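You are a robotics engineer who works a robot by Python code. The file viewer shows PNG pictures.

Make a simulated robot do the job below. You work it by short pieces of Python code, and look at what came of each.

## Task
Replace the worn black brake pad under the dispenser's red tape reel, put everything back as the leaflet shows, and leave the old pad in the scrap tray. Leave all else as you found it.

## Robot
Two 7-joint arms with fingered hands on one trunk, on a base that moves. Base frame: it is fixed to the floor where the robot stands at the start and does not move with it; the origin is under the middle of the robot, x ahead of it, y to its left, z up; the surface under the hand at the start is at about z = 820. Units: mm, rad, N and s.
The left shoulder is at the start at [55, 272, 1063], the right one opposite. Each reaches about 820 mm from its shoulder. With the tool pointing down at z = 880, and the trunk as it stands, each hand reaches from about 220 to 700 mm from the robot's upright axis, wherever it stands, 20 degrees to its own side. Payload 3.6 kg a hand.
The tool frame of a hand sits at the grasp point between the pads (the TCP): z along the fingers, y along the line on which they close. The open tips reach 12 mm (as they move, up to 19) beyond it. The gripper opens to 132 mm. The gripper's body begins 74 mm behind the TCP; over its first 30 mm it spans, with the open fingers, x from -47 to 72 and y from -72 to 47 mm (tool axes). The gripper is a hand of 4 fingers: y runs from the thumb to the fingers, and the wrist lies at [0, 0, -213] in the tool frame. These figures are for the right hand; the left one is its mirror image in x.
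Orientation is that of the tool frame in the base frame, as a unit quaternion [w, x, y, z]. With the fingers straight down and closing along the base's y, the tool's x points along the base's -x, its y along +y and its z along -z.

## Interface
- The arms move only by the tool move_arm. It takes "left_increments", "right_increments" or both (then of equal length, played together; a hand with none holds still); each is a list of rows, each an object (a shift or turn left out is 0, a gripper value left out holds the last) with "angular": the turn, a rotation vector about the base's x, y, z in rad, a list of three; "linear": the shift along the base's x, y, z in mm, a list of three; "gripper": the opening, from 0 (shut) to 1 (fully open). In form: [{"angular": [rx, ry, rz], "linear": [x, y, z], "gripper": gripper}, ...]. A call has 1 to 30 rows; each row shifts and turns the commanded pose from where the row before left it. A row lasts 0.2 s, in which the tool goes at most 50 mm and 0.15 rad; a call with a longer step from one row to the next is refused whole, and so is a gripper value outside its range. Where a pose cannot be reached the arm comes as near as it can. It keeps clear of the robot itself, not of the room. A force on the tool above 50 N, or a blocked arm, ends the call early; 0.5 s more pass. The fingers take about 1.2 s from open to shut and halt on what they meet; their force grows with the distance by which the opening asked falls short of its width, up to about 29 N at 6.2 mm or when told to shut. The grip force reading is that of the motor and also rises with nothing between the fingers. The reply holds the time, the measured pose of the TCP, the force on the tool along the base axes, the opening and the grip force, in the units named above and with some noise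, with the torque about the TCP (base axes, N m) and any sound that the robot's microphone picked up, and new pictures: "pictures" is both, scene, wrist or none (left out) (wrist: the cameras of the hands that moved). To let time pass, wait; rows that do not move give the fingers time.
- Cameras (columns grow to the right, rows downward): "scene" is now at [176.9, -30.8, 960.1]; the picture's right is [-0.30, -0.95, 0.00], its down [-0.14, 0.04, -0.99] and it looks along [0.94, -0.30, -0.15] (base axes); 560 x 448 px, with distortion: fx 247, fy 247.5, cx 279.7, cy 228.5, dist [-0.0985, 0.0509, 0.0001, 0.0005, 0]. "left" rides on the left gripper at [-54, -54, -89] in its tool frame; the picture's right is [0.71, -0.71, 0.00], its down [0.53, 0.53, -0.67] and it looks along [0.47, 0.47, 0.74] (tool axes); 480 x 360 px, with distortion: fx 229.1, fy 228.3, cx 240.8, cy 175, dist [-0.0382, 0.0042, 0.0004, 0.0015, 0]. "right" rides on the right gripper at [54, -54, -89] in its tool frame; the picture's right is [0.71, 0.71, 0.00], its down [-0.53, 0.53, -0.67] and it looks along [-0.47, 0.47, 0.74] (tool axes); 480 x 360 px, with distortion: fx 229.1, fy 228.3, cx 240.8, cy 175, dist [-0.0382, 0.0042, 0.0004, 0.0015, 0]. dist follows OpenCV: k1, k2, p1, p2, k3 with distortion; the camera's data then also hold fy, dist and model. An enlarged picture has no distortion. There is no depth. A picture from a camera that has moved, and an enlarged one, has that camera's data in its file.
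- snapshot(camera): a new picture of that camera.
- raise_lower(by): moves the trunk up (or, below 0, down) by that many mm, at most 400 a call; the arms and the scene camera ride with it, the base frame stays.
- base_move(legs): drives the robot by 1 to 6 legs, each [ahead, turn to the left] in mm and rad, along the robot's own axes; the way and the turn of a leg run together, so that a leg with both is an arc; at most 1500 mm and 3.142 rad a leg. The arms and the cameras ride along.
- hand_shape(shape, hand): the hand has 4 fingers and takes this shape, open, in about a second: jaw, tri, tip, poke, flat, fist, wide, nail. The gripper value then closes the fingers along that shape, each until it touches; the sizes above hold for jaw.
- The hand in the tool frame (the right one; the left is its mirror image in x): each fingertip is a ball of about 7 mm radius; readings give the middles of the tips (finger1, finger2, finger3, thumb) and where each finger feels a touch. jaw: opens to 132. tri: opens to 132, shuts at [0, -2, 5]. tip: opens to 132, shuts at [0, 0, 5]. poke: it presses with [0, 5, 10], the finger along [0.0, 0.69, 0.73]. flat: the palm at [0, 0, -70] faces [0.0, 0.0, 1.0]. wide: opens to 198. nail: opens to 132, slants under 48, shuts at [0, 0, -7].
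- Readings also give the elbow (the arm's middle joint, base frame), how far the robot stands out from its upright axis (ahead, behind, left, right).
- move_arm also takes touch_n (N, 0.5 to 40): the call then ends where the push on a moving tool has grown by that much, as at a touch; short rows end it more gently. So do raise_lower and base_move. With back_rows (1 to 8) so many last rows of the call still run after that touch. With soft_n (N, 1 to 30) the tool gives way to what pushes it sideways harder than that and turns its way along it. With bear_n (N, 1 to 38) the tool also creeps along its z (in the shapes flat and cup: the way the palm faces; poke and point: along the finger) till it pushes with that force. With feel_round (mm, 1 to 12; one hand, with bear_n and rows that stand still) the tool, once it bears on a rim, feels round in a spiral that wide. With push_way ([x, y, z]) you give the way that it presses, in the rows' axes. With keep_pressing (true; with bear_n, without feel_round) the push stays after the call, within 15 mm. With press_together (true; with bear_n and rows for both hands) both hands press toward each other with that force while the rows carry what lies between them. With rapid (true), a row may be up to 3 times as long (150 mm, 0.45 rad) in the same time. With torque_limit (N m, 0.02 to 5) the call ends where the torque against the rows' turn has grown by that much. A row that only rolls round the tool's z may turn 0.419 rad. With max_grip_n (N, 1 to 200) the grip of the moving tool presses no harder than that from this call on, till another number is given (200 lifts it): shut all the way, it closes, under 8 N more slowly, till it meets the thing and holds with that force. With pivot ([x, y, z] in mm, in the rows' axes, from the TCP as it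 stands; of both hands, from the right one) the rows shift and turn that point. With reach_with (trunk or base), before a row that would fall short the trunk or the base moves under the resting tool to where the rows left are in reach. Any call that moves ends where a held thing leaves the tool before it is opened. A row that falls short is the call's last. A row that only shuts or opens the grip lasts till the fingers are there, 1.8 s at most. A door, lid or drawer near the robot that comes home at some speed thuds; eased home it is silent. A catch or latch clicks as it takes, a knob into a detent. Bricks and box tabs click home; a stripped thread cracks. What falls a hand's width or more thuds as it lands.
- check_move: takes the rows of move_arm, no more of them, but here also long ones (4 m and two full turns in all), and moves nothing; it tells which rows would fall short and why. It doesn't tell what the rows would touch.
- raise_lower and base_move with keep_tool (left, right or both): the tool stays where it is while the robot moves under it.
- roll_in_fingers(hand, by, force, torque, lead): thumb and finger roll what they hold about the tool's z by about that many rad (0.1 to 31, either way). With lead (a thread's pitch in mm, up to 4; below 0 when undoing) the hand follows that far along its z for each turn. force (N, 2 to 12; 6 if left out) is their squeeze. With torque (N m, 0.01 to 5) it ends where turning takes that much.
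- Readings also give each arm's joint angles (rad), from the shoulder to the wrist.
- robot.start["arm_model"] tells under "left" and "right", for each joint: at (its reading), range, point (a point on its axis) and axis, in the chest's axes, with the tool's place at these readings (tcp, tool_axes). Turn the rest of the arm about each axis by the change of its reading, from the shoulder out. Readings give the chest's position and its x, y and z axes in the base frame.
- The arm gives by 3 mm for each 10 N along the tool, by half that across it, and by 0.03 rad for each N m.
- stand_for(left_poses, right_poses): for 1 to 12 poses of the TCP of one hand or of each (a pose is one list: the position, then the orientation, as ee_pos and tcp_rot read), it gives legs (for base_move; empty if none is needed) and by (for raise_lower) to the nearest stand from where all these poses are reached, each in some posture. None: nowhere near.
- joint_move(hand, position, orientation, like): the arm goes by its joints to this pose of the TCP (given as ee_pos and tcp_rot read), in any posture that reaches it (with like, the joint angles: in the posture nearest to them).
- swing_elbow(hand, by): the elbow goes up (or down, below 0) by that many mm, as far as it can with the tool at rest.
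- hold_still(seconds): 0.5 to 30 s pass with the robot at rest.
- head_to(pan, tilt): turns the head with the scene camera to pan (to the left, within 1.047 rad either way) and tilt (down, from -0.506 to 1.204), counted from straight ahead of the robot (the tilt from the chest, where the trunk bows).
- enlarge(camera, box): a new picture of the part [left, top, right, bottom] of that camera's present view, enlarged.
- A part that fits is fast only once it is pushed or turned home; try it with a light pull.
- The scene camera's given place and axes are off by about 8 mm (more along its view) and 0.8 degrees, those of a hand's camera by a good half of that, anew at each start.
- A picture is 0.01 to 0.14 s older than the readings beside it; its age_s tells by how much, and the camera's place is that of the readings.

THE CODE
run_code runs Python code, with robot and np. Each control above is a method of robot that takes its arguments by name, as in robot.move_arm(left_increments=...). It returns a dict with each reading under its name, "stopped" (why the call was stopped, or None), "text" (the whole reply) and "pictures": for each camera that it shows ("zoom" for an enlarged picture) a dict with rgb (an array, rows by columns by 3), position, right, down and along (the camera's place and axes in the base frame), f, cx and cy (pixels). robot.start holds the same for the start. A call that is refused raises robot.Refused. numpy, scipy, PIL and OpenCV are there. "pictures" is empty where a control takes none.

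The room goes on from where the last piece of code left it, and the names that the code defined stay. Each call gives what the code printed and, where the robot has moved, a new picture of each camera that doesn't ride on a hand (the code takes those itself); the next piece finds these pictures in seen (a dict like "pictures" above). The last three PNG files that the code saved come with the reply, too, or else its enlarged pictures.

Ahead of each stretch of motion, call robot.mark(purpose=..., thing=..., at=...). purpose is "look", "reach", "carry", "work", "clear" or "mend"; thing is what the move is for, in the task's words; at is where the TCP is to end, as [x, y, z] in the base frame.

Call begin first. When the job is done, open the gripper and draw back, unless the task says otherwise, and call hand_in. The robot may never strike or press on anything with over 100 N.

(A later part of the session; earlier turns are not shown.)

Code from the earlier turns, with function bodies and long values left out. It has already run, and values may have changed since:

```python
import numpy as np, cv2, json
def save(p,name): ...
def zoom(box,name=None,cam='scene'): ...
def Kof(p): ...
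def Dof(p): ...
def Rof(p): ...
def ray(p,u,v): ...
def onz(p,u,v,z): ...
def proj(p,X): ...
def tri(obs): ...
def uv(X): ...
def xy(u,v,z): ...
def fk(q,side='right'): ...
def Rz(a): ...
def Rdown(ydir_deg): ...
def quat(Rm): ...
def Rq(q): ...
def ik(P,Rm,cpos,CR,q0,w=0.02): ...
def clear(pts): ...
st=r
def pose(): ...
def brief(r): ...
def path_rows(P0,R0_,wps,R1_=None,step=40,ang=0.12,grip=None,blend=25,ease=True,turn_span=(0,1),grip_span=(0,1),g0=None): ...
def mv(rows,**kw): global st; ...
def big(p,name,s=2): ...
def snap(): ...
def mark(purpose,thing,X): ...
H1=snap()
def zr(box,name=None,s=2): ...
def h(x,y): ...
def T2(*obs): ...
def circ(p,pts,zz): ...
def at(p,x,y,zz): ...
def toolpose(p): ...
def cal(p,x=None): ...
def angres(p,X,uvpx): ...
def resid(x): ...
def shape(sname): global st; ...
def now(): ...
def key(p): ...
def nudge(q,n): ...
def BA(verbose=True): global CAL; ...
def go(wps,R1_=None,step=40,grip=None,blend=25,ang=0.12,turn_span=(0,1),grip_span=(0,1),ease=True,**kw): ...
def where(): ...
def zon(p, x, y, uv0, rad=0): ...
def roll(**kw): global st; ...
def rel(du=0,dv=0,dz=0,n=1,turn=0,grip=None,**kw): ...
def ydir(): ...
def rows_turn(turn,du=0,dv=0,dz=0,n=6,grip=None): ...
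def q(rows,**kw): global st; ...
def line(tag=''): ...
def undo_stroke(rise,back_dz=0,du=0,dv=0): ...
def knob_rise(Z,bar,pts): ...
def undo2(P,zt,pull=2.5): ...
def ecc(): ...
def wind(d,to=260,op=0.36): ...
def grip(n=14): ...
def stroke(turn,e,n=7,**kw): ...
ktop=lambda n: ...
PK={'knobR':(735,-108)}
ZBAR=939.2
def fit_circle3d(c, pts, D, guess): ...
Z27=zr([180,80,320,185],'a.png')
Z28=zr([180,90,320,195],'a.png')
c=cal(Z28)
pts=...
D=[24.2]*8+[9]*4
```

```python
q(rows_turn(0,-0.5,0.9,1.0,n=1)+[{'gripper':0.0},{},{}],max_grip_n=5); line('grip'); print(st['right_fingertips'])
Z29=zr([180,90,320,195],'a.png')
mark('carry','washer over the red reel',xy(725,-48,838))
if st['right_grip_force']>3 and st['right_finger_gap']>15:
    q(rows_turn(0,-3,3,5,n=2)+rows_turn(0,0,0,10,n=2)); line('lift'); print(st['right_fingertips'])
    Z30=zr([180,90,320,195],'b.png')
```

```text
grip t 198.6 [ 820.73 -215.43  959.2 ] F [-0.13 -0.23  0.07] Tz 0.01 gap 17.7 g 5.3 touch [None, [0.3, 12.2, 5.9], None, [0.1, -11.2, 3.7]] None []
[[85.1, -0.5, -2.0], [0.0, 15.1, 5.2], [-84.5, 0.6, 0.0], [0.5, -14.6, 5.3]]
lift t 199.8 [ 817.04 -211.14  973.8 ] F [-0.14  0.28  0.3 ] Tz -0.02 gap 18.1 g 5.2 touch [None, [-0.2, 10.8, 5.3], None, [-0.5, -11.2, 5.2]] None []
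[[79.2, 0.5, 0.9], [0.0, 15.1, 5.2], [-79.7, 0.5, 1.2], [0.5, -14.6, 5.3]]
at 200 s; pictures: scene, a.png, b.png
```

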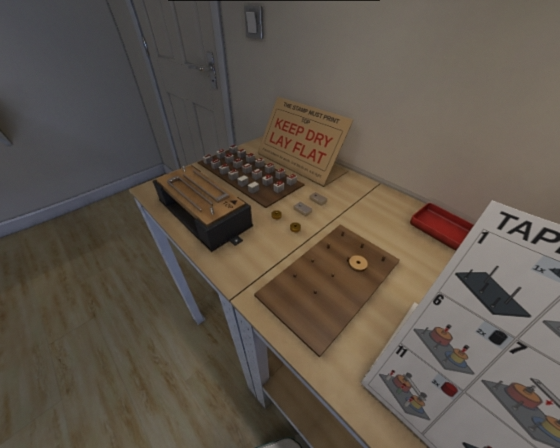

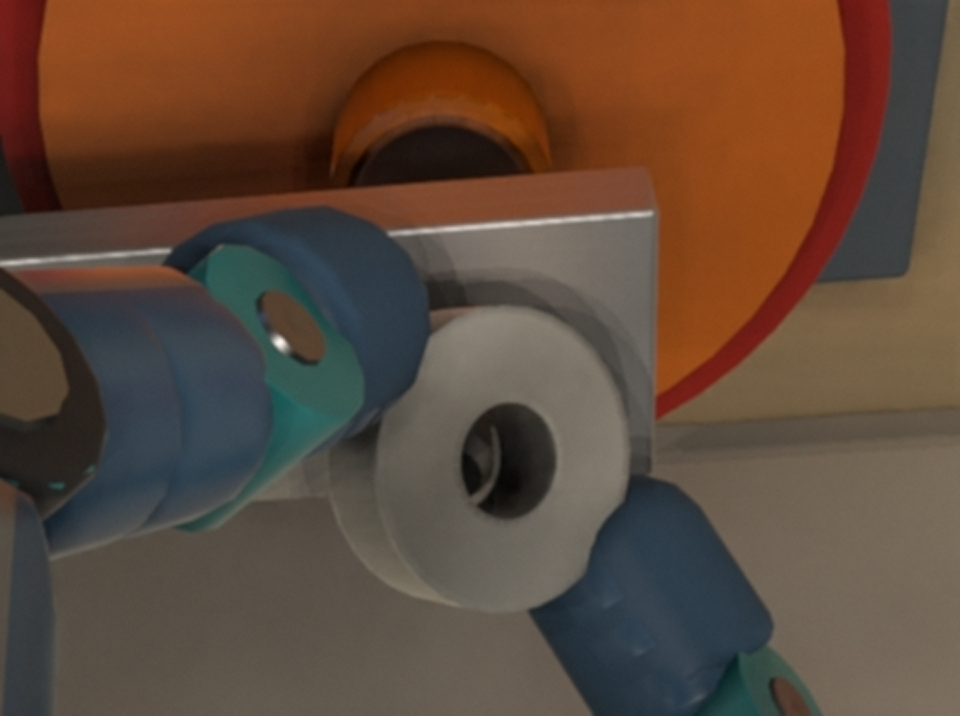

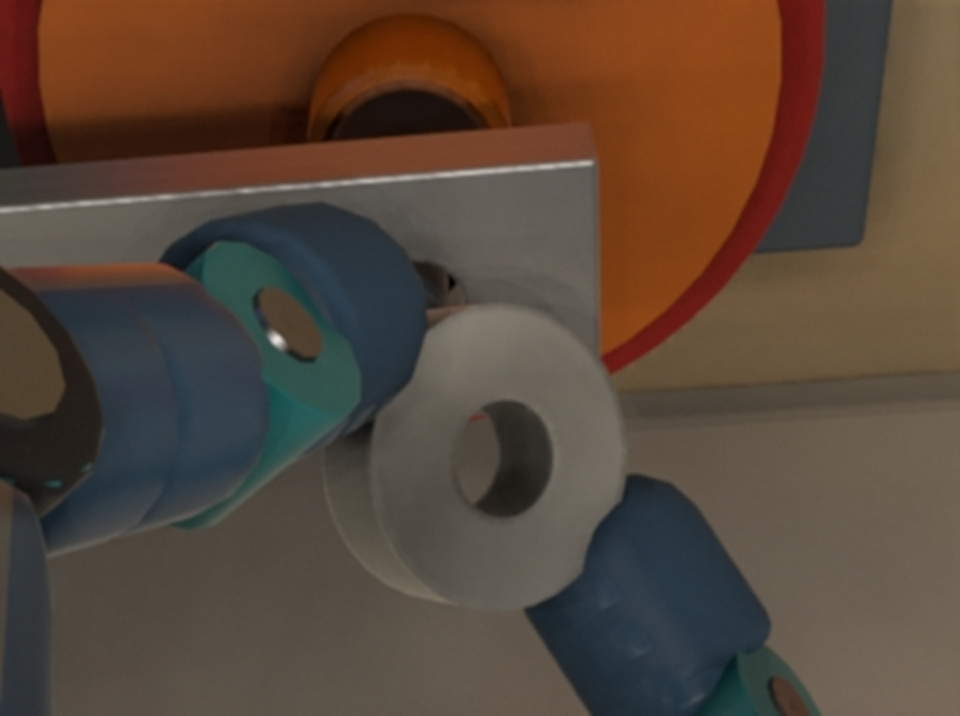

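```python
go([(815,-208,990),(760,-120,975),(722,-45,920),(722,-45,848)],Rdown(400),step=30,blend=22)
print(st['right_fingertips']); where()
p=uv(now()[0]); rel(722-p[0],-45-p[1],835.5-p[2],n=6,touch_n=3); Z31=zr([180,90,320,195],'a.png'); where()
```

```text
t 202.3 uvz [723.41 -44.89 847.9 ] F [-0.46 -0.27  0.3 ] T [ 0.    0.   -0.03] gap 18.1 grip 4.9 stopped None
   > right_touch: [-, [0.2, 11.2, 5.2], -, [-0.4, -11.4, 5.5]]
   > right joints allow a turn about the tool's z of: [5.934, -0.698]
[[79.2, 0.5, 0.9], [0.0, 15.1, 5.2], [-79.7, 0.5, 1.2], [0.5, -14.6, 5.3]]
now [723.78 -44.77 847.38] rot err (uvz) [  3.51   1.6  697.82] tips [[79.2, 0.5, 0.9], [0.0, 15.1, 5.2], [-79.7, 0.5, 1.2], [0.5, -14.6, 5.3]]
t 203.9 uvz [720.22 -46.49 837.7 ] F [ 0.58  0.19 -0.1 ] T [-0.01 -0.    0.01] gap 18.1 grip 4.7 stopped None
   > right_touch: [-, [0.1, 10.8, 4.9], -, [0.4, -11.0, 5.3]]
   > right joints allow a turn about the tool's z of: [5.934, -0.698]
now [719.9  -47.47 837.45] rot err (uvz) [  0.4    0.62 698.8 ] tips [[79.2, 0.5, 0.9], [0.0, 15.1, 5.2], [-79.7, 0.5, 1.2], [0.5, -14.6, 5.3]]
at 204 s; pictures: scene, a.png
```

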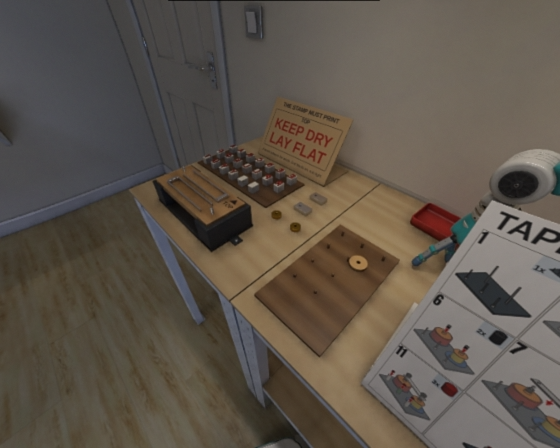

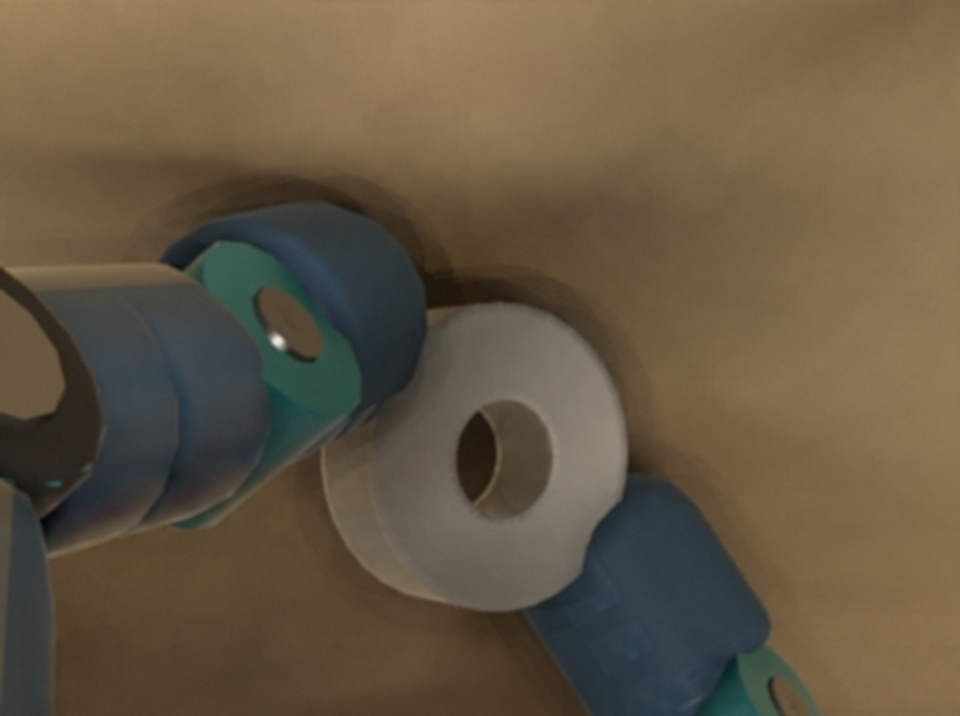

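```python
rel(0,0,-2.4,n=2,touch_n=3); Z32=zr([180,90,320,195],'a.png')
mark('clear','washer over the red reel',xy(720,-47,870))
q([{'gripper':0.2},{'gripper':0.28}]); line('open'); Z33=zr([180,90,320,195],'b.png'); where()
```

```text
t 204.5 uvz [719.41 -45.81 835.9 ] F [-0.54 -1.09  1.1 ] T [-0.01  0.01  0.  ] gap 18.1 grip 4.9 stopped None
   > right_touch: [-, [-0.1, 10.9, 5.3], -, [0.0, -11.0, 4.5]]
   > right joints allow a turn about the tool's z of: [5.934, -0.698]
open t 206.3 [719.12 -46.56 834.8 ] F [0.16 0.01 0.32] Tz -0.01 gap 35.5 g 0.0 touch None None []
now [720.83 -46.45 835.33] rot err (uvz) [  3.31  -2.05 698.42] tips [[96.6, -0.4, -9.9], [0.4, 24.8, 6.5], [-95.7, -0.4, -10.1], [0.2, -24.7, 6.1]]
at 206 s; pictures: scene, a.png, b.png
```

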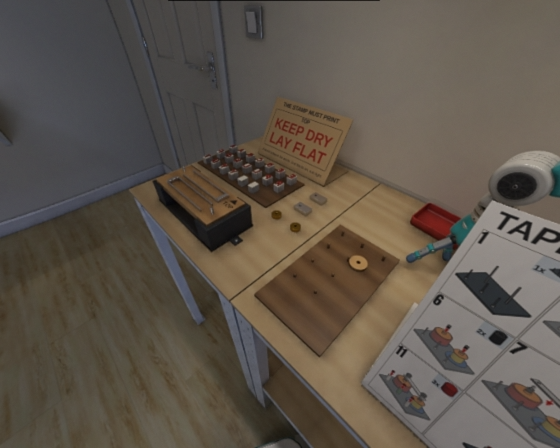

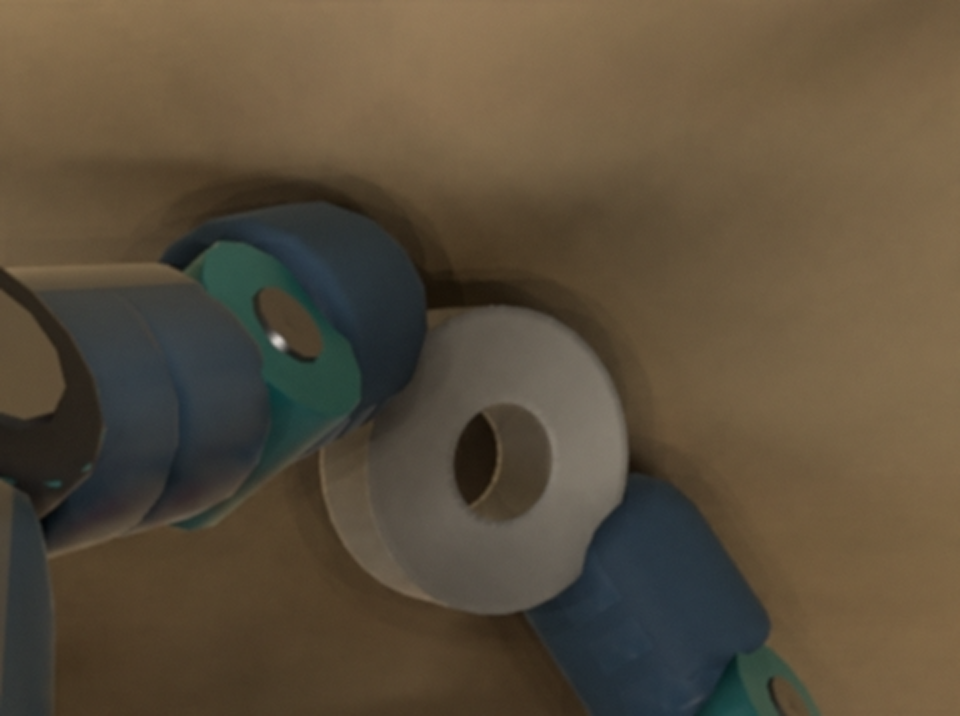

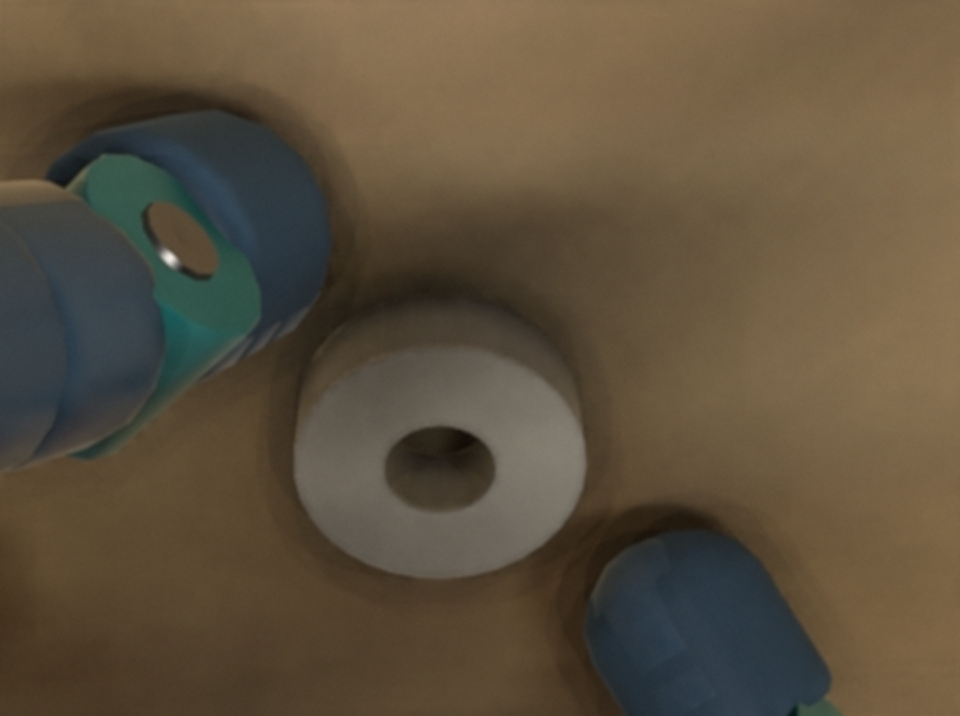

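```python
c=cal(Z33); wt=[(294,460),(335,382),(440,346),(545,380),(587,460),(545,543),(440,577),(335,542)]
for zz in (826,828,830): print(zz,circ(c,wt,zz))
for zz in (819,821,823): print('base',zz,circ(c,[(322,345),(370,308),(440,295),(510,310),(560,352)],zz))
PK['washR']=circ(c,wt,829)[0]
mark('reach','knob over the yellow reel',xy(824.5,-362,962))
go([(720.5,-46.5,930),(775,-180,1010),(820,-355,1010)],Rdown(330),step=40,blend=40,turn_span=(0.15,1))
shape('jaw')
H34=snap(); big(H34,'a.png'); Z34=zr([180,50,340,170],'b.png'); where(); print(st['right_joint angles'])
```

```text
826 (array([727.08, -49.6 ]), np.float64(24.9), 0.04)
828 (array([725.51, -49.51]), np.float64(24.4), 0.04)
830 (array([723.95, -49.42]), np.float64(24.0), 0.04)
base 819 (array([726.55, -49.77]), np.float64(24.7), 0.05)
base 821 (array([725.09, -49.68]), np.float64(24.3), 0.05)
base 823 (array([723.63, -49.6 ]), np.float64(23.8), 0.05)
t 209.3 uvz [ 819.07 -353.98 1009.8 ] F [ 0.   0.  -0.9] T [ 0.01 -0.01 -0.03] gap 35.5 grip 0.0 stopped None
   > right joints allow a turn about the tool's z of: [5.236, -0.698]
t 210.2 uvz [ 819.32 -354.95 1008.  ] F [-0.38 -0.16  0.6 ] T [-0.01 -0.01 -0.01] gap 124.2 grip 0.0 stopped None
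[[74.1, -0.4, 5.2], [-0.6, 70.2, 5.0], [-74.8, -0.1, 4.5], [-0.4, -71.2, 5.9]]
now [ 818.87 -354.74 1008.77] rot err (uvz) [   0.34    2.75 -518.8 ] tips [[74.1, -0.4, 5.2], [-0.6, 70.2, 5.0], [-74.8, -0.1, 4.5], [-0.4, -71.2, 5.9]]
[-0.075, 1.955, -1.073, 1.571, -0.789, 0.562, -2.272]
at 210 s; pictures: scene, a.png, b.png
```

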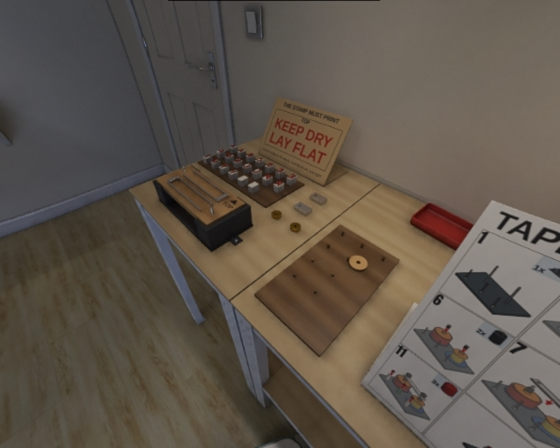

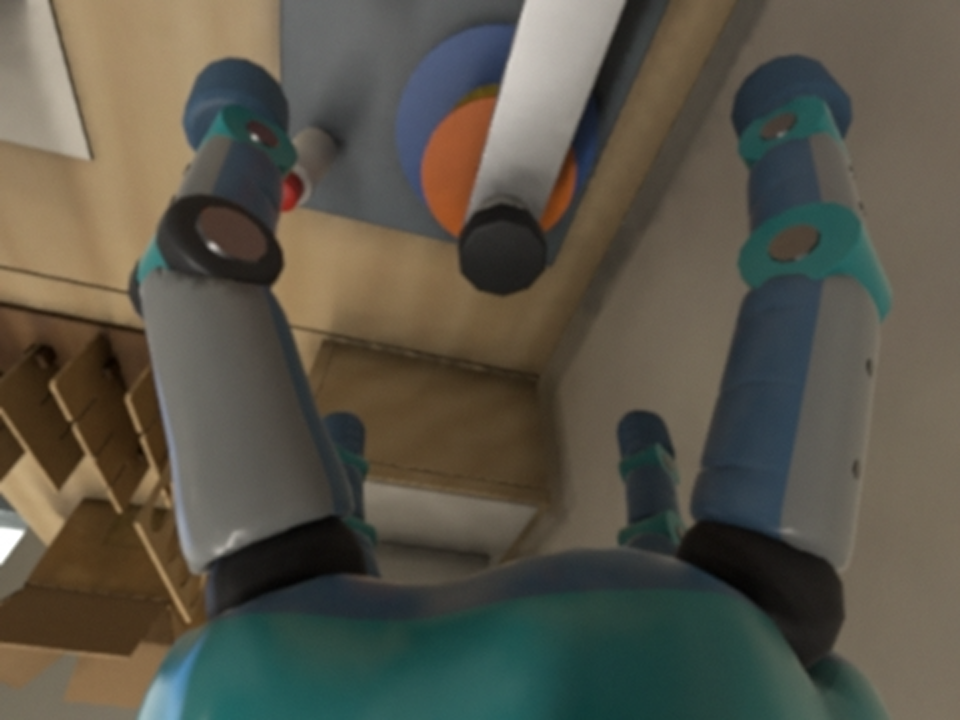

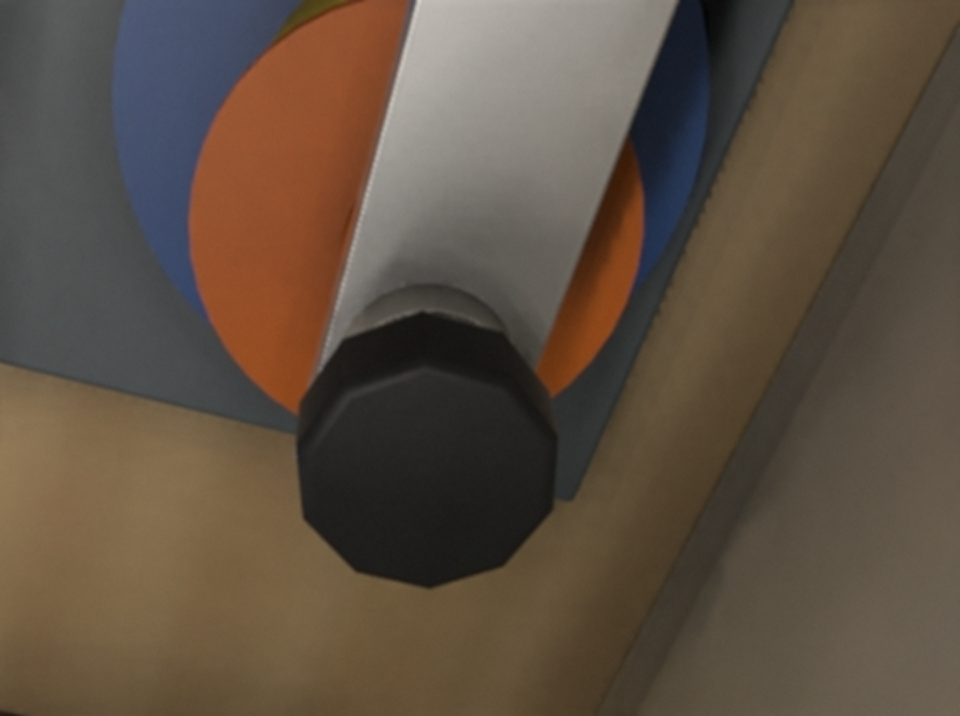

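```python
c=cal(Z34); kp=[(303,519),(355,571),(429,588),(504,567),(554,510),(428,368),(352,388),(505,387)]
for zz in (964.5,965.7,967): print(zz,circ(c,kp,zz))
print('washer base',circ(c,[(352,320),(385,293),(430,284),(472,292),(502,320)],ZBAR))
print('bar edge',at(c,412,2,ZBAR),at(c,325,352,ZBAR),'wall',at(c,640,712,822),at(c,958,110,822))
PY=np.array(circ(c,kp,965.7)[0])
def turn_rows(P0,wps,total,n,grip=None,grip_from=0):
    rows=path_rows(P0,np.eye(3),[xy(*w) for w in wps],None,step=1,blend=15,ease=False)
    cum=np.vstack([np.zeros(3),np.cumsum([r_['linear'] for r_ in rows],axis=0)]); idx=np.linspace(0,len(rows),n+1)
    Pn=np.array([np.interp(idx,np.arange(len(cum)),cum[:,k]) for k in range(3)]).T
    out=[]
    for i in range(n):
        row={'linear':[float(x) for x in Pn[i+1]-Pn[i]],'angular':[0,0,float(total/n)]}
        if grip is not None and i>=grip_from: row['gripper']=grip
        out.append(row)
    return out
P0,Rc=now()
rowsA=rows_turn(np.radians(-65),-28,0,0,n=4,grip=0.36)+rows_turn(np.radians(-85),0,0,0,n=4)
rowsB=rows_turn(np.radians(-155),PY[0]-uv(P0)[0]+28,PY[1]-uv(P0)[1],-20,n=8)
try: print(robot.check_move(right_increments=rowsA+rowsB)['text'])
except Exception as ex: print(ex)
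```

```text
964.5 (array([ 823.73, -362.82]), np.float64(30.6), 0.29)
965.7 (array([ 823.48, -362.14]), np.float64(30.3), 0.28)
967 (array([ 823.21, -361.4 ]), np.float64(30.0), 0.28)
washer base (array([ 823.63, -360.8 ]), np.float64(24.0), 0.1)
bar edge [ 809.16 -319.42  939.2 ] [ 810.14 -361.77  939.2 ] wall [ 931.44 -496.65  822.  ] [ 929.05 -334.08  822.  ]
every row is in reach
right fingertips at the last pose, as now bent (base frame): [[739.0, -411.0, 984.0], [828.0, -461.0, 984.0], [780.0, -551.0, 984.0], [691.0, -501.0, 984.0]]
at 210 s; pictures: scene
```

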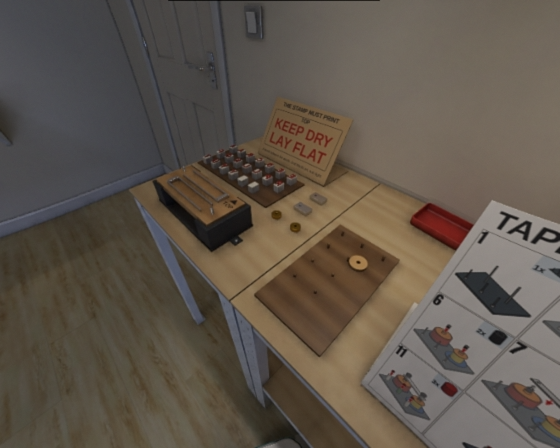

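```python
PY=np.array([823.6,-361.5])
p=uv(P0)
rowsB=rows_turn(np.radians(-155),PY[0]-p[0]+28,PY[1]-p[1],-20,n=8)
rowsC=rows_turn(0,0,0,961-p[2]+20,n=3)
try:
    mv(rowsA+rowsB+rowsC)
except robot.Refused as ex: print('refused',ex)
print(st['right_joint angles']); Z35=zr([170,90,330,210],'a.png'); where()
```

```text
refused row 1 steps farther than a row can; nothing moved
[-0.075, 1.955, -1.073, 1.571, -0.789, 0.562, -2.272]
now [ 818.87 -354.74 1008.77] rot err (uvz) [   0.34    2.75 -518.8 ] tips [[74.1, -0.4, 5.2], [-0.6, 70.2, 5.0], [-74.8, -0.1, 4.5], [-0.4, -71.2, 5.9]]
at 210 s; pictures: scene, a.png
```

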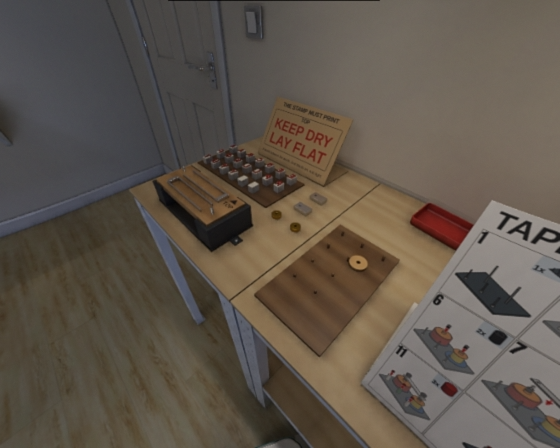

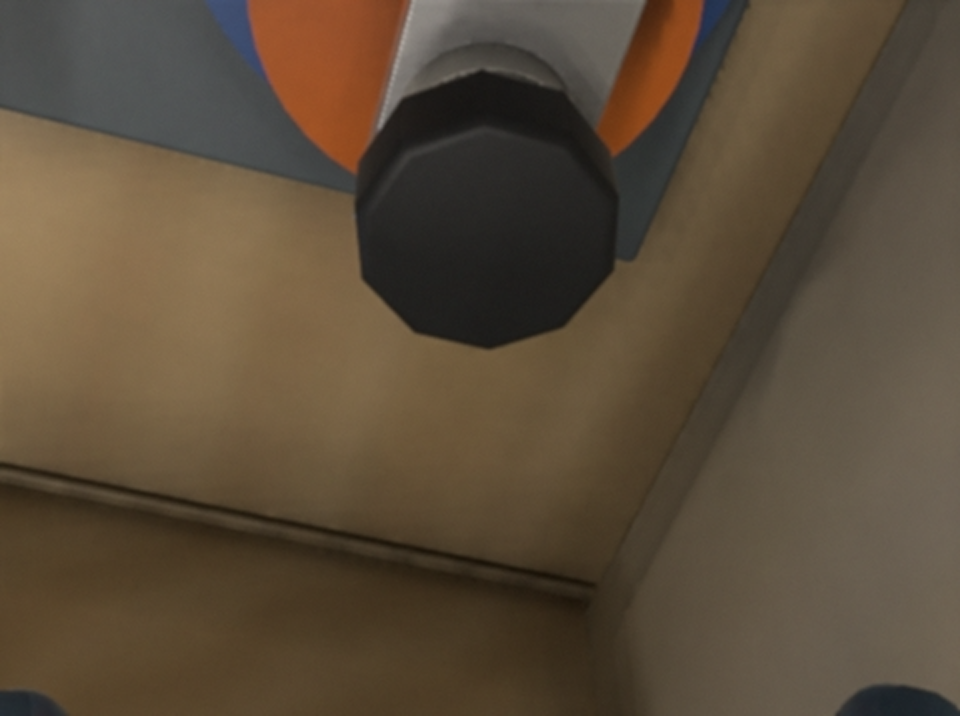

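```python
rows=rows_turn(-0.42,-16,-3,-3,n=3,grip=0.36)
rest=np.radians(24-330.3)+0.42+0.56
rows+=rows_turn(rest,n=11)+rows_turn(-0.56,PY[0]-p[0]+16,PY[1]-p[1]+3,-22,n=4)+rows_turn(0,0,0,961-p[2]+25,n=3)
print(rest/11)
mv(rows)
print(st['right_joint angles']); Z35=zr([170,90,330,210],'a.png'); where()
```

```text
-0.39690395444169385
t 216.2 uvz [ 823.67 -361.57  960.3 ] F [-1.09 -0.17 -0.7 ] T [-0.01 -0.03 -0.01] gap 48.3 grip 0.0 stopped None
   > right joints allow a turn about the tool's z of: [0.175, -6.109]
[0.728, 1.798, -1.976, 1.443, -0.7, 0.49, 2.969]
now [ 824.44 -360.06  961.09] rot err (uvz) [ -3.82   7.41 412.42] tips [[29.5, 0.1, 5.4], [1.0, 29.8, 5.3], [-30.5, 0.4, 5.3], [-0.3, -31.6, 4.4]]
at 216 s; pictures: scene, a.png
```

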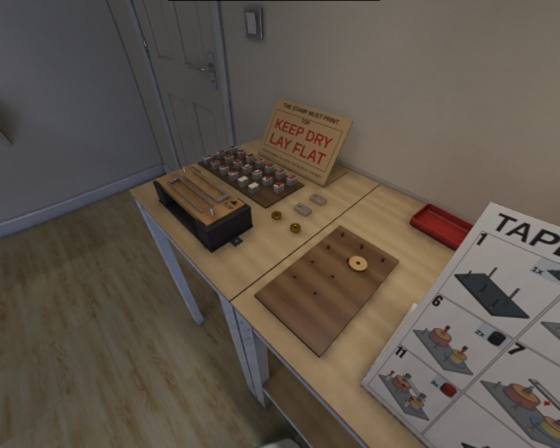

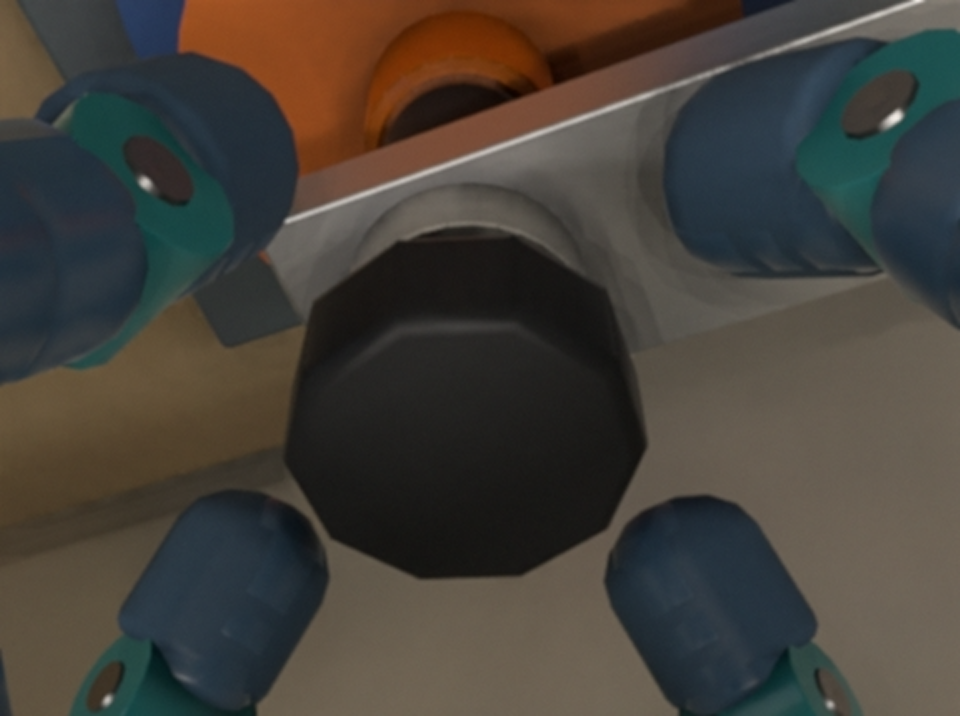

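```python
def ydir(lo=0):
    P,Rm=now(); y=uv(Rm[:,1]); a=np.degrees(np.arctan2(y[1],y[0]))%360
    return a+360 if a<lo else a
mark('work','knob over the yellow reel',xy(*PY,966))
e=grip(16)
e1=stroke(0.4,e*0.7,n=4,torque_limit=0.6); print(ydir(),st['right_torque'])
Z36=zr([170,90,330,210],'a.png')
```

```text
grip t 217.9 [ 823.5 -361.8  960. ] F [ 0.01 -0.22  0.28] Tz 0.04 gap 28.6 g 16.4 touch [[16.0, -0.6, 5.1], [-0.6, 15.9, 5.1], [-16.1, -0.3, 5.3], [0.3, -16.8, 4.6]] None []
    ecc [-0.24 -0.46  0.  ] centre [ 823.27 -362.26  960.  ]
turn t 219.6 [ 823.27 -361.63  960.1 ] F [-1.02  0.05 -0.2 ] Tz -0.33 gap 28.6 g 15.7 touch [[16.3, -0.4, 4.7], [0.6, 16.0, 4.8], [-15.5, 0.0, 5.8], [0.0, -15.9, 4.9]] None []
46.147740350943145 [0.01, 0.0, -0.33]
at 220 s; pictures: scene, a.png
```

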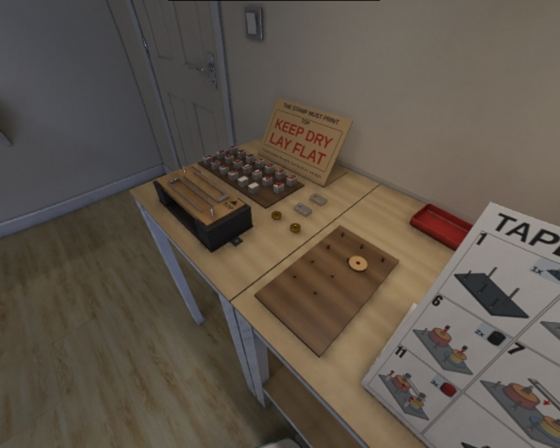

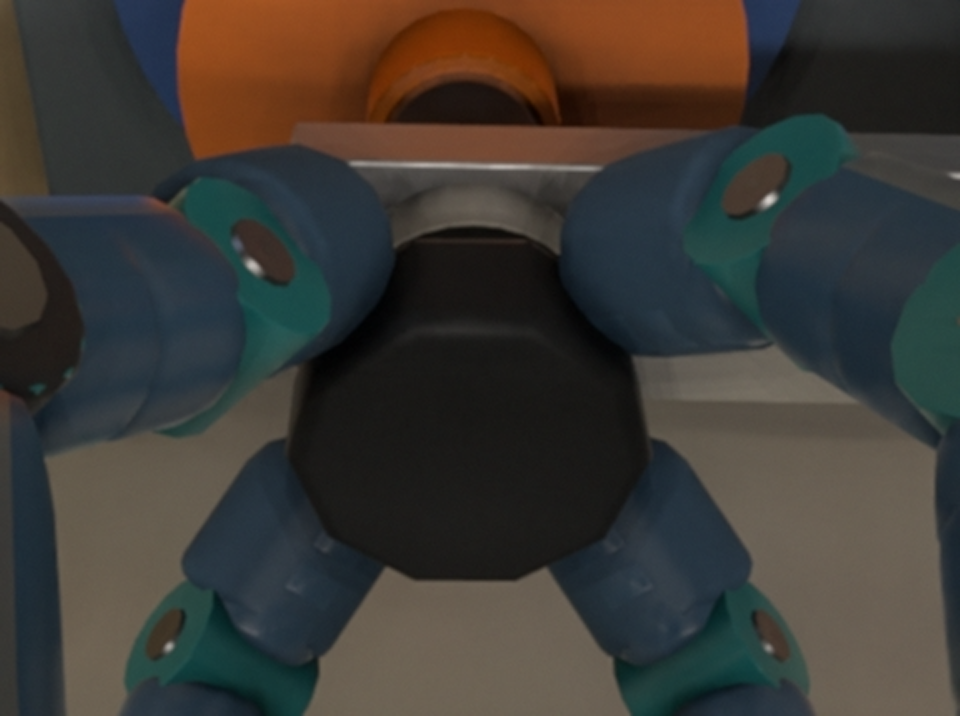

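```python
rows=rows_turn(np.radians(192-46.1),0,0,0.5,n=8); q(rows,torque_limit=0.5); line('turn'); turnedY=192-23.7
print(ydir(),st['stands out'],st['robot x, y, heading'],st['right_ee_pos'],st['right_joint angles'])
x,y,hd=st['robot x, y, heading']; rt=np.array([np.sin(hd),-np.cos(hd)]); print('beyond tcp',st['stands out'][3]-(np.array(st['right_ee_pos'][:2])-[x,y])@rt)
```

```text
turn t 221.7 [ 821.8  -362.57  961.5 ] F [-3.56 -1.86  0.4 ] Tz -0.06 gap 28.7 g 15.8 touch [[15.4, -0.4, 5.5], [-0.3, 15.4, 5.0], [-16.0, 0.1, 4.8], [-0.3, -16.5, 5.6]] None []
192.8049630467441 [429.0, 260.0, 347.0, 819.0] [113.3, -145.3, 0.888] [757.5, -482.7, 961.5] [0.391, 1.813, -1.597, 1.459, -0.773, 0.503, 0.068]
beyond tcp 106.33475463201671
at 222 s; pictures: scene
```

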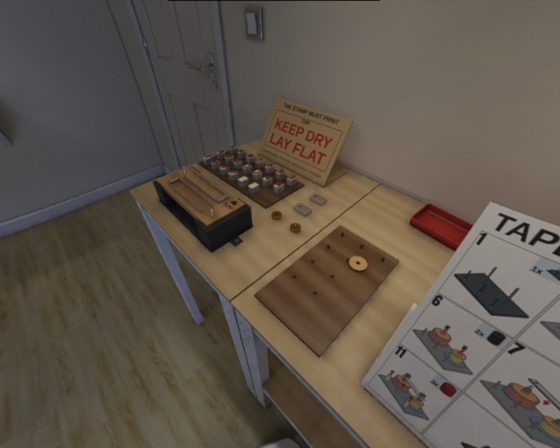

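```python
def wind(d,to,op=0.35,lo=0):
    d=np.array(d,float); a=np.radians(to-ydir(lo)); n=int(np.ceil(abs(a)/0.40))
    nrm=np.linalg.norm(d); d2=d*min(1,4.0/max(nrm,1e-6))*0.5
    q(rows_turn(0,*((d-d2)*0.5),n=1,grip=op)+rows_turn(a*0.03,*((d-d2)*0.5),n=1)+rows_turn(a*0.97,*d2,n=n))
def short(tag):
    F=uv(st['right_force']); print(tag,'t',st['clock'],uv(st['right_ee_pos']),'F',F,'Tz',st['right_torque'][2],'gap',st['right_finger_gap'],'g',st['right_grip_force'],st['stopped'] or '', st.get('sound',''))
def grip(n=14):
    q([{'gripper':0.0}],max_grip_n=n); e=ecc(); short('grip e=%s'%e[:2]); return e
def stroke(turn,e,n=None,dz=0,**kw):
    n=n or int(np.ceil(abs(turn)/0.36)); rows=[]; c=-e
    for i in range(n):
        d=(Rz(turn*(i+1)/n)-Rz(turn*i/n))@c+np.array([0,0,dz/n])
        rows+=rows_turn(turn/n,*d,n=1)
    q(rows,**kw); short('   turn'); return -(Rz(turn)@c)
SY=np.radians(162); corr=np.zeros(3); dzc=0
for i in range(14):
    wind([corr[0]*0.7,corr[1]*0.7,dzc],28)
    e=grip(); zg=st['right_ee_pos'][2]; zwant=960.3+1.25*turnedY/360
    if turnedY<1500:
        corr=stroke(SY,e*0.8,dz=0.56,torque_limit=0.5); dzc=0.5*(zwant-zg); free=False
    else:
        corr=stroke(SY,e*0.8,bear_n=2.5,push_way=[0,0,1]); dzc=-0.9+0.5*(zwant-zg)
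        free=(st['right_ee_pos'][2]-zg>3.5) or st['right_force'][2]>-0.8
    turnedY+=162; F=uv(st['right_force'])
    if st['stopped'] or free or np.hypot(F[0],F[1])>7: break
print(turnedY,free); Z37=zr([170,90,330,210],'a.png'); where(); print(ydir(),st['right_joint angles'])
```

```text
grip e=[-1.63 -1.74] t 226.5 [ 825.74 -360.55  961.8 ] F [ 1.41  0.01 -0.6 ] Tz -0.04 gap 32.3 g 11.8  
   turn t 228.6 [ 819.91 -361.44  962.7 ] F [-1.26  1.63  0.6 ] Tz -0.05 gap 30.7 g 9.6  
grip e=[-0.03  0.52] t 233.5 [ 822.65 -364.16  963.7 ] F [-0.21 -0.64  0.3 ] Tz 0.03 gap 27.4 g 9.8  
   turn t 235.6 [ 823.37 -360.3   963.  ] F [ 1.66  1.06 -0.3 ] Tz -0.05 gap 28.5 g 14.1  
grip e=[-0.19  0.58] t 240.3 [ 823.29 -361.73  962.6 ] F [-0.48 -0.17  0.4 ] Tz 0.01 gap 28.4 g 9.3  
   turn t 242.4 [ 822.22 -360.68  963.1 ] F [ 1.32 -0.71 -0.8 ] Tz -0.07 gap 27.5 g 12.4  
grip e=[0.77 0.2 ] t 247.0 [ 821.81 -361.96  962.4 ] F [ 0.05 -0.3  -0.4 ] Tz 0.01 gap 25.7 g 13.9  
   turn t 249.1 [ 823.74 -362.07  962.4 ] F [ 1.29  0.2  -1.9 ] Tz 0.0 gap 25.7 g 14.0  
grip e=[-0.03 -0.21] t 253.7 [ 823.54 -361.39  962.9 ] F [-0.37 -0.87  0.4 ] Tz 0.0 gap 26.7 g 13.7  
   turn t 255.8 [ 823.87 -361.54  963.3 ] F [-0.91 -1.35 -0.1 ] Tz 0.0 gap 26.8 g 13.9  
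grip e=[-0.24  0.13] t 260.5 [ 822.95 -361.48  963.4 ] F [ 0.31 -0.05  0.7 ] Tz 0.0 gap 27.2 g 10.1  
   turn t 262.6 [ 823.71 -361.16  965.2 ] F [ 1.08  0.87 -2.9 ] Tz -0.03 gap 27.6 g 11.7  
grip e=[-0.2   0.26] t 267.2 [ 823.71 -361.16  964.3 ] F [0.51 1.29 0.4 ] Tz 0.01 gap 28.1 g 13.9  
   turn t 269.2 [ 821.97 -361.02  965.4 ] F [-0.37 -0.87 -1.  ] Tz -0.01 gap 28.3 g 13.9  
grip e=[ 0.06 -1.18] t 273.9 [ 822.75 -360.19  966.1 ] F [0.08 0.11 0.8 ] Tz 0.01 gap 26.7 g 9.4  
   turn t 275.9 [ 822.54 -361.44  966.3 ] F [-0.5  -0.68  0.3 ] Tz -0.04 gap 26.7 g 13.9  
grip e=[ 0.58 -0.08] t 280.8 [ 821.75 -362.27  965.5 ] F [ 0.56  1.   -0.1 ] Tz 0.01 gap 28.3 g 10.0  
   turn t 282.9 [ 822.   -362.54  966.  ] F [ 1.54  0.54 -0.4 ] Tz -0.06 gap 29.0 g 13.9  
grip e=[-0.92  0.73] t 287.7 [ 822.74 -362.12  967.8 ] F [ 0.4   0.67 -0.4 ] Tz -0.02 gap 28.5 g 10.1  
   turn t 289.8 [ 823.18 -360.33  967.9 ] F [ 0.61 -0.01 -2.6 ] Tz -0.03 gap 27.9 g 14.1  
grip e=[-0.3  -0.61] t 294.4 [ 823.63 -359.35  968.2 ] F [0.68 0.2  0.  ] Tz -0.01 gap 27.6 g 13.8  
   turn t 296.5 [ 821.79 -361.86  967.8 ] F [ 0.27  0.24 -1.2 ] Tz -0.02 gap 27.6 g 13.8  
grip e=[0.61 0.35] t 301.2 [ 822.34 -362.79  967.3 ] F [-0.43 -0.47  0.  ] Tz -0.03 gap 26.9 g 13.8  
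   turn t 303.3 [ 822.44 -362.77  974.3 ] F [-0.19 -0.74 -0.3 ] Tz 0.0 gap 27.5 g 13.9  
2112.3 True
now [ 823.8  -362.56  973.8 ] rot err (uvz) [   -0.44     5.69 -2966.91] tips [[20.2, -0.7, 4.6], [-0.3, 20.1, 5.5], [-18.6, -0.1, 4.4], [-0.3, -19.0, 3.0]]
190.00852221017587 [-0.014, 1.833, -1.138, 1.471, -0.845, 0.55, 0.178]
at 303 s; pictures: scene, a.png
```

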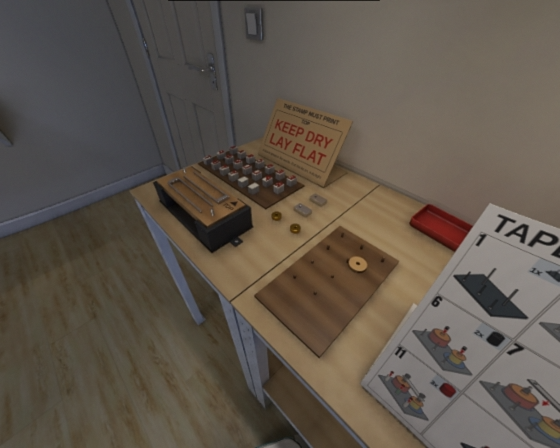

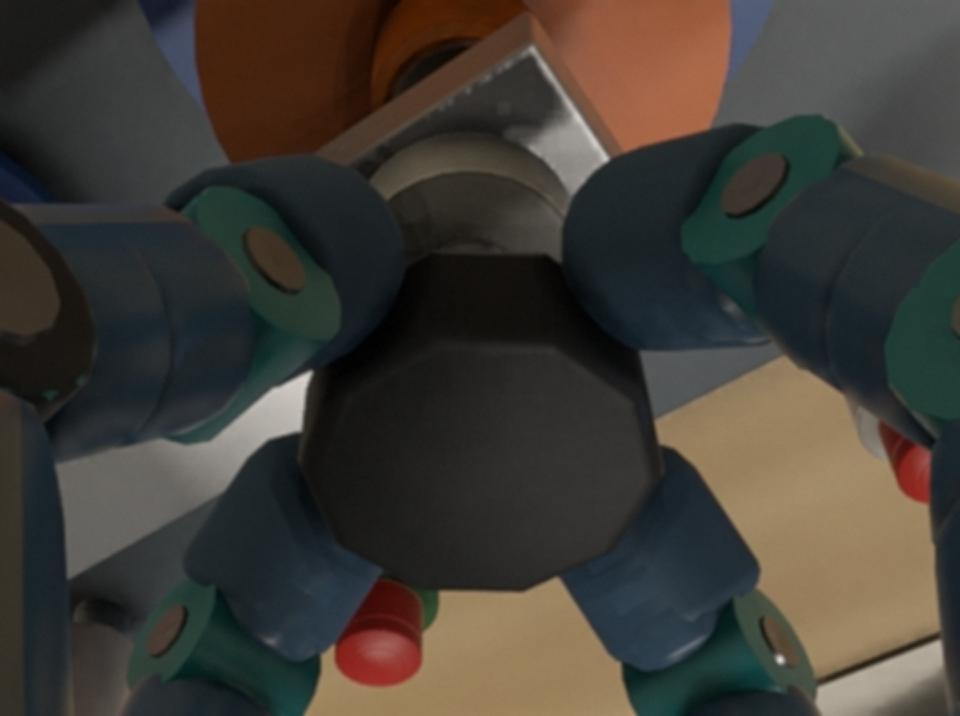

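```python
def chest():
    C=np.array(st['chest axes']); return np.array(st['chest position']),C.T
cp,CR=chest(); qn=np.array(st['right_joint angles']); p_,Rt_,pts_=fk(qn); print(CR@p_+cp,st['right_ee_pos'],uv(st['right_elbow']))
print('leaflet top in hand view',T2((cal(H1),860,530),(cal(H1),860,530)) if False else '')
for t,yd in [((668,-425,835),190),((662,-270,835),180),((662,-270,835),360),((668,-50,835),180),((735,125,890),180),((589,114,845),180)]:
    qq,e_,pts=ik(xy(*t),Rdown(yd),cp,CR,qn+np.array([0,0,0,0,0,0,-np.radians(yd-190)])); print(t,yd,qq,round(e_,1),'elbow',uv(pts[3]).round(),'clr',round(clear(pts)))
```

```text
[ 758.27 -482.53  975.53] [758.1, -483.0, 974.3] [ 657.4  -399.56 1424.7 ]
leaflet top in hand view 
(668, -425, 835) 190 [-0.51  1.49 -0.88  1.59 -1.83  0.21  0.94] 0.1 elbow [ 620. -461. 1331.] clr 115
(662, -270, 835) 180 [-0.24  1.38 -0.82  1.77 -2.18  0.64  1.55] 0.1 elbow [ 635. -428. 1289.] clr 113
(662, -270, 835) 360 [-0.24  1.38 -0.82  1.77 -2.18  0.64 -1.6 ] 0.1 elbow [ 634. -428. 1289.] clr 113
(668, -50, 835) 180 [ 0.44  1.08 -1.14  1.55 -2.08  0.95  1.68] 0.0 elbow [ 667. -277. 1227.] clr 124
(735, 125, 890) 180 [ 1.    0.76 -1.52  0.86 -1.52  0.98  1.33] 0.0 elbow [ 649. -102. 1261.] clr 175
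(589, 114, 845) 180 [ 0.8   0.7  -1.34  1.29 -2.01  1.06  1.86] 0.0 elbow [ 633. -129. 1209.] clr 75
at 303 s; pictures: none, as the robot has not moved
```

```python
mark('carry','knob over the yellow reel',xy(668,-428,835))
go([(823.5,-362.3,998),(700,-420,985),(668,-428,930),(668,-428,842)],Rdown(190),step=32,blend=25)
print(st['right_joint angles'],uv(st['right_elbow']))
rel(dz=-12,n=8,touch_n=2); PK['knobY']=tuple(where())
mark('clear','knob over the yellow reel',xy(668,-428,900))
q([{'gripper':0.30}]); line('open'); Z38=zr([170,90,330,210],'a.png'); where()
```

```text
t 306.5 uvz [ 666.84 -427.55  843.7 ] F [-0.02  0.1   0.4 ] T [-0.01 -0.03  0.02] gap 27.4 grip 13.6 stopped None
   > right_touch: [[16.3, -0.2, 4.7], [0.4, 16.3, 3.7], [-16.3, -0.2, 6.0], [0.2, -15.5, 4.9]]
   > right joints allow a turn about the tool's z of: [6.283, -3.84]
[-0.11, 1.595, -1.456, 1.641, 0.168, -0.045, -0.901] [ 649.73 -420.16 1347.4 ]
t 308.5 uvz [ 666.88 -426.43  835.  ] F [-0.38 -0.16  2.  ] T [-0.01  0.03 -0.03] gap 27.4 grip 13.9 stopped stopped in row 8 (right hand): the force on the tool changed by as much as was asked; the commanded pose now lies on the row's line, as far along as the tool got
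   > right_touch: [[15.4, -0.7, 5.2], [0.4, 15.7, 4.8], [-16.8, 0.4, 6.1], [-0.7, -15.0, 5.3]]
   > right joints allow a turn about the tool's z of: [6.283, -3.84]
   > stopped in row 8 (right hand): the force on the tool changed by as much as was asked; the commanded pose now lies on the row's line, as far along as the tool got
now [ 667.69 -427.91  835.18] rot err (uvz) [    2.91     2.86 -2965.1 ] tips [[19.4, -0.1, 4.6], [-0.3, 20.1, 5.5], [-20.1, 0.1, 5.3], [-0.3, -19.0, 3.0]]
open t 309.7 [ 667.71 -427.93  833.9 ] F [-0.22  0.26  1.4 ] Tz 0.03 gap 40.4 g 0.0 touch None None []
now [ 666.09 -427.95  834.57] rot err (uvz) [    3.13     2.83 -2965.17] tips [[26.2, -0.5, 6.1], [-0.2, 27.4, 5.8], [-26.9, 0.3, 5.4], [0.4, -26.5, 4.3]]
at 310 s; pictures: scene, a.png
```

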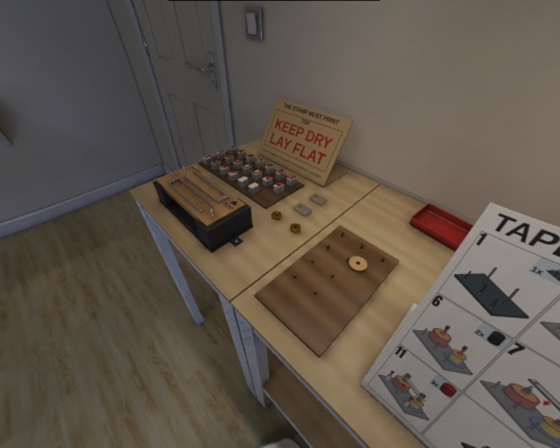

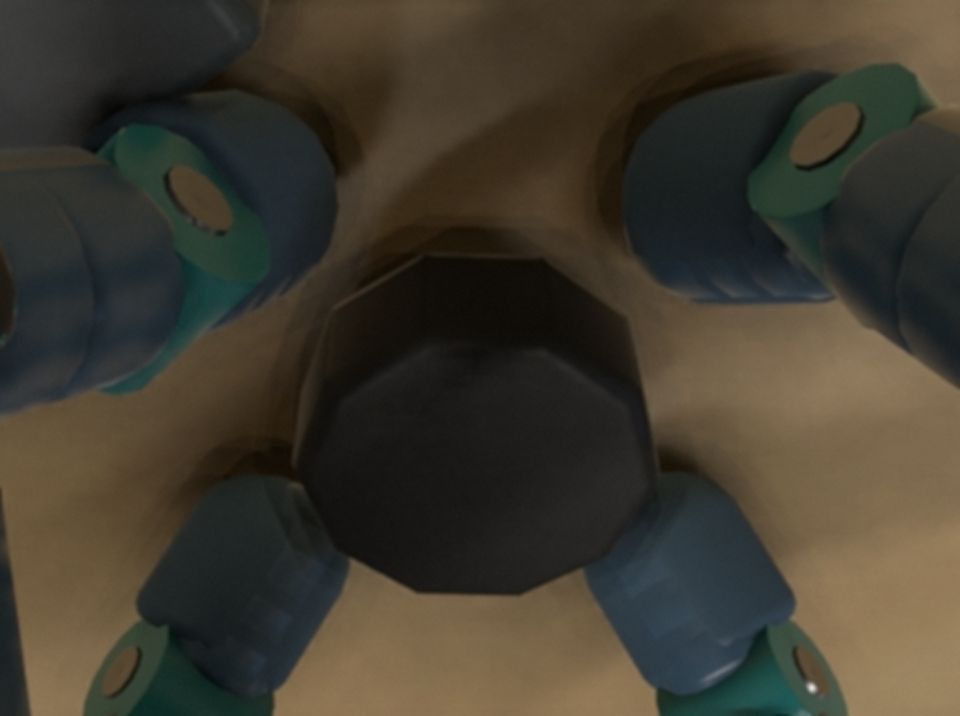

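```python
PY=np.array([823.0,-361.8])
mark('reach','washer over the yellow reel',xy(*PY,946))
go([(666.5,-428,935),(720,-410,990),(*PY,990)],Rdown(180),step=35,blend=30,turn_span=(0.3,1))
shape('nail')
go([(*PY,966)],Rdown(180),step=6,grip=0.27)
q([{},{}]); print(st['right_fingertips'],st['right_finger_gap'],st['right_joint angles'])
H39=snap(); big(H39,'a.png'); Z39=zr([170,80,330,200],'b.png'); where()
```

```text
t 312.8 uvz [ 824.86 -358.76  989.3 ] F [ 0.02 -0.81 -0.8 ] T [ 0.01  0.01 -0.03] gap 40.9 grip 0.1 stopped None
   > right joints allow a turn about the tool's z of: [2.618, -3.316]
t 313.6 uvz [ 824.86 -358.76  989.3 ] F [ 0.02 -0.1  -0.5 ] T [ 0.02  0.01 -0.02] gap 124.6 grip 0.1 stopped None
[[90.1, -0.1, -3.8], [-0.1, 70.2, 6.1], [-88.1, 0.5, -3.5], [0.0, -71.0, 6.2]]
t 315.4 uvz [ 821.76 -362.98  964.1 ] F [-0.58 -0.19 -0.5 ] T [-0.03  0.03 -0.02] gap 50.3 grip 0.1 stopped None
   > right joints allow a turn about the tool's z of: [2.618, -3.491]
[[95.0, -0.1, -8.8], [0.2, 23.9, -7.2], [-96.2, -0.2, -9.1], [0.4, -26.1, -7.3]] 36.7 [-0.162, 1.805, -0.969, 1.459, -0.901, 0.557, 0.387]
now [ 821.34 -362.16  964.39] rot err (uvz) [   -0.78     1.91 -3138.25] tips [[95.0, -0.1, -8.8], [0.2, 23.9, -7.2], [-96.2, -0.2, -9.1], [0.4, -26.1, -7.3]]
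at 316 s; pictures: scene, a.png, b.png
```

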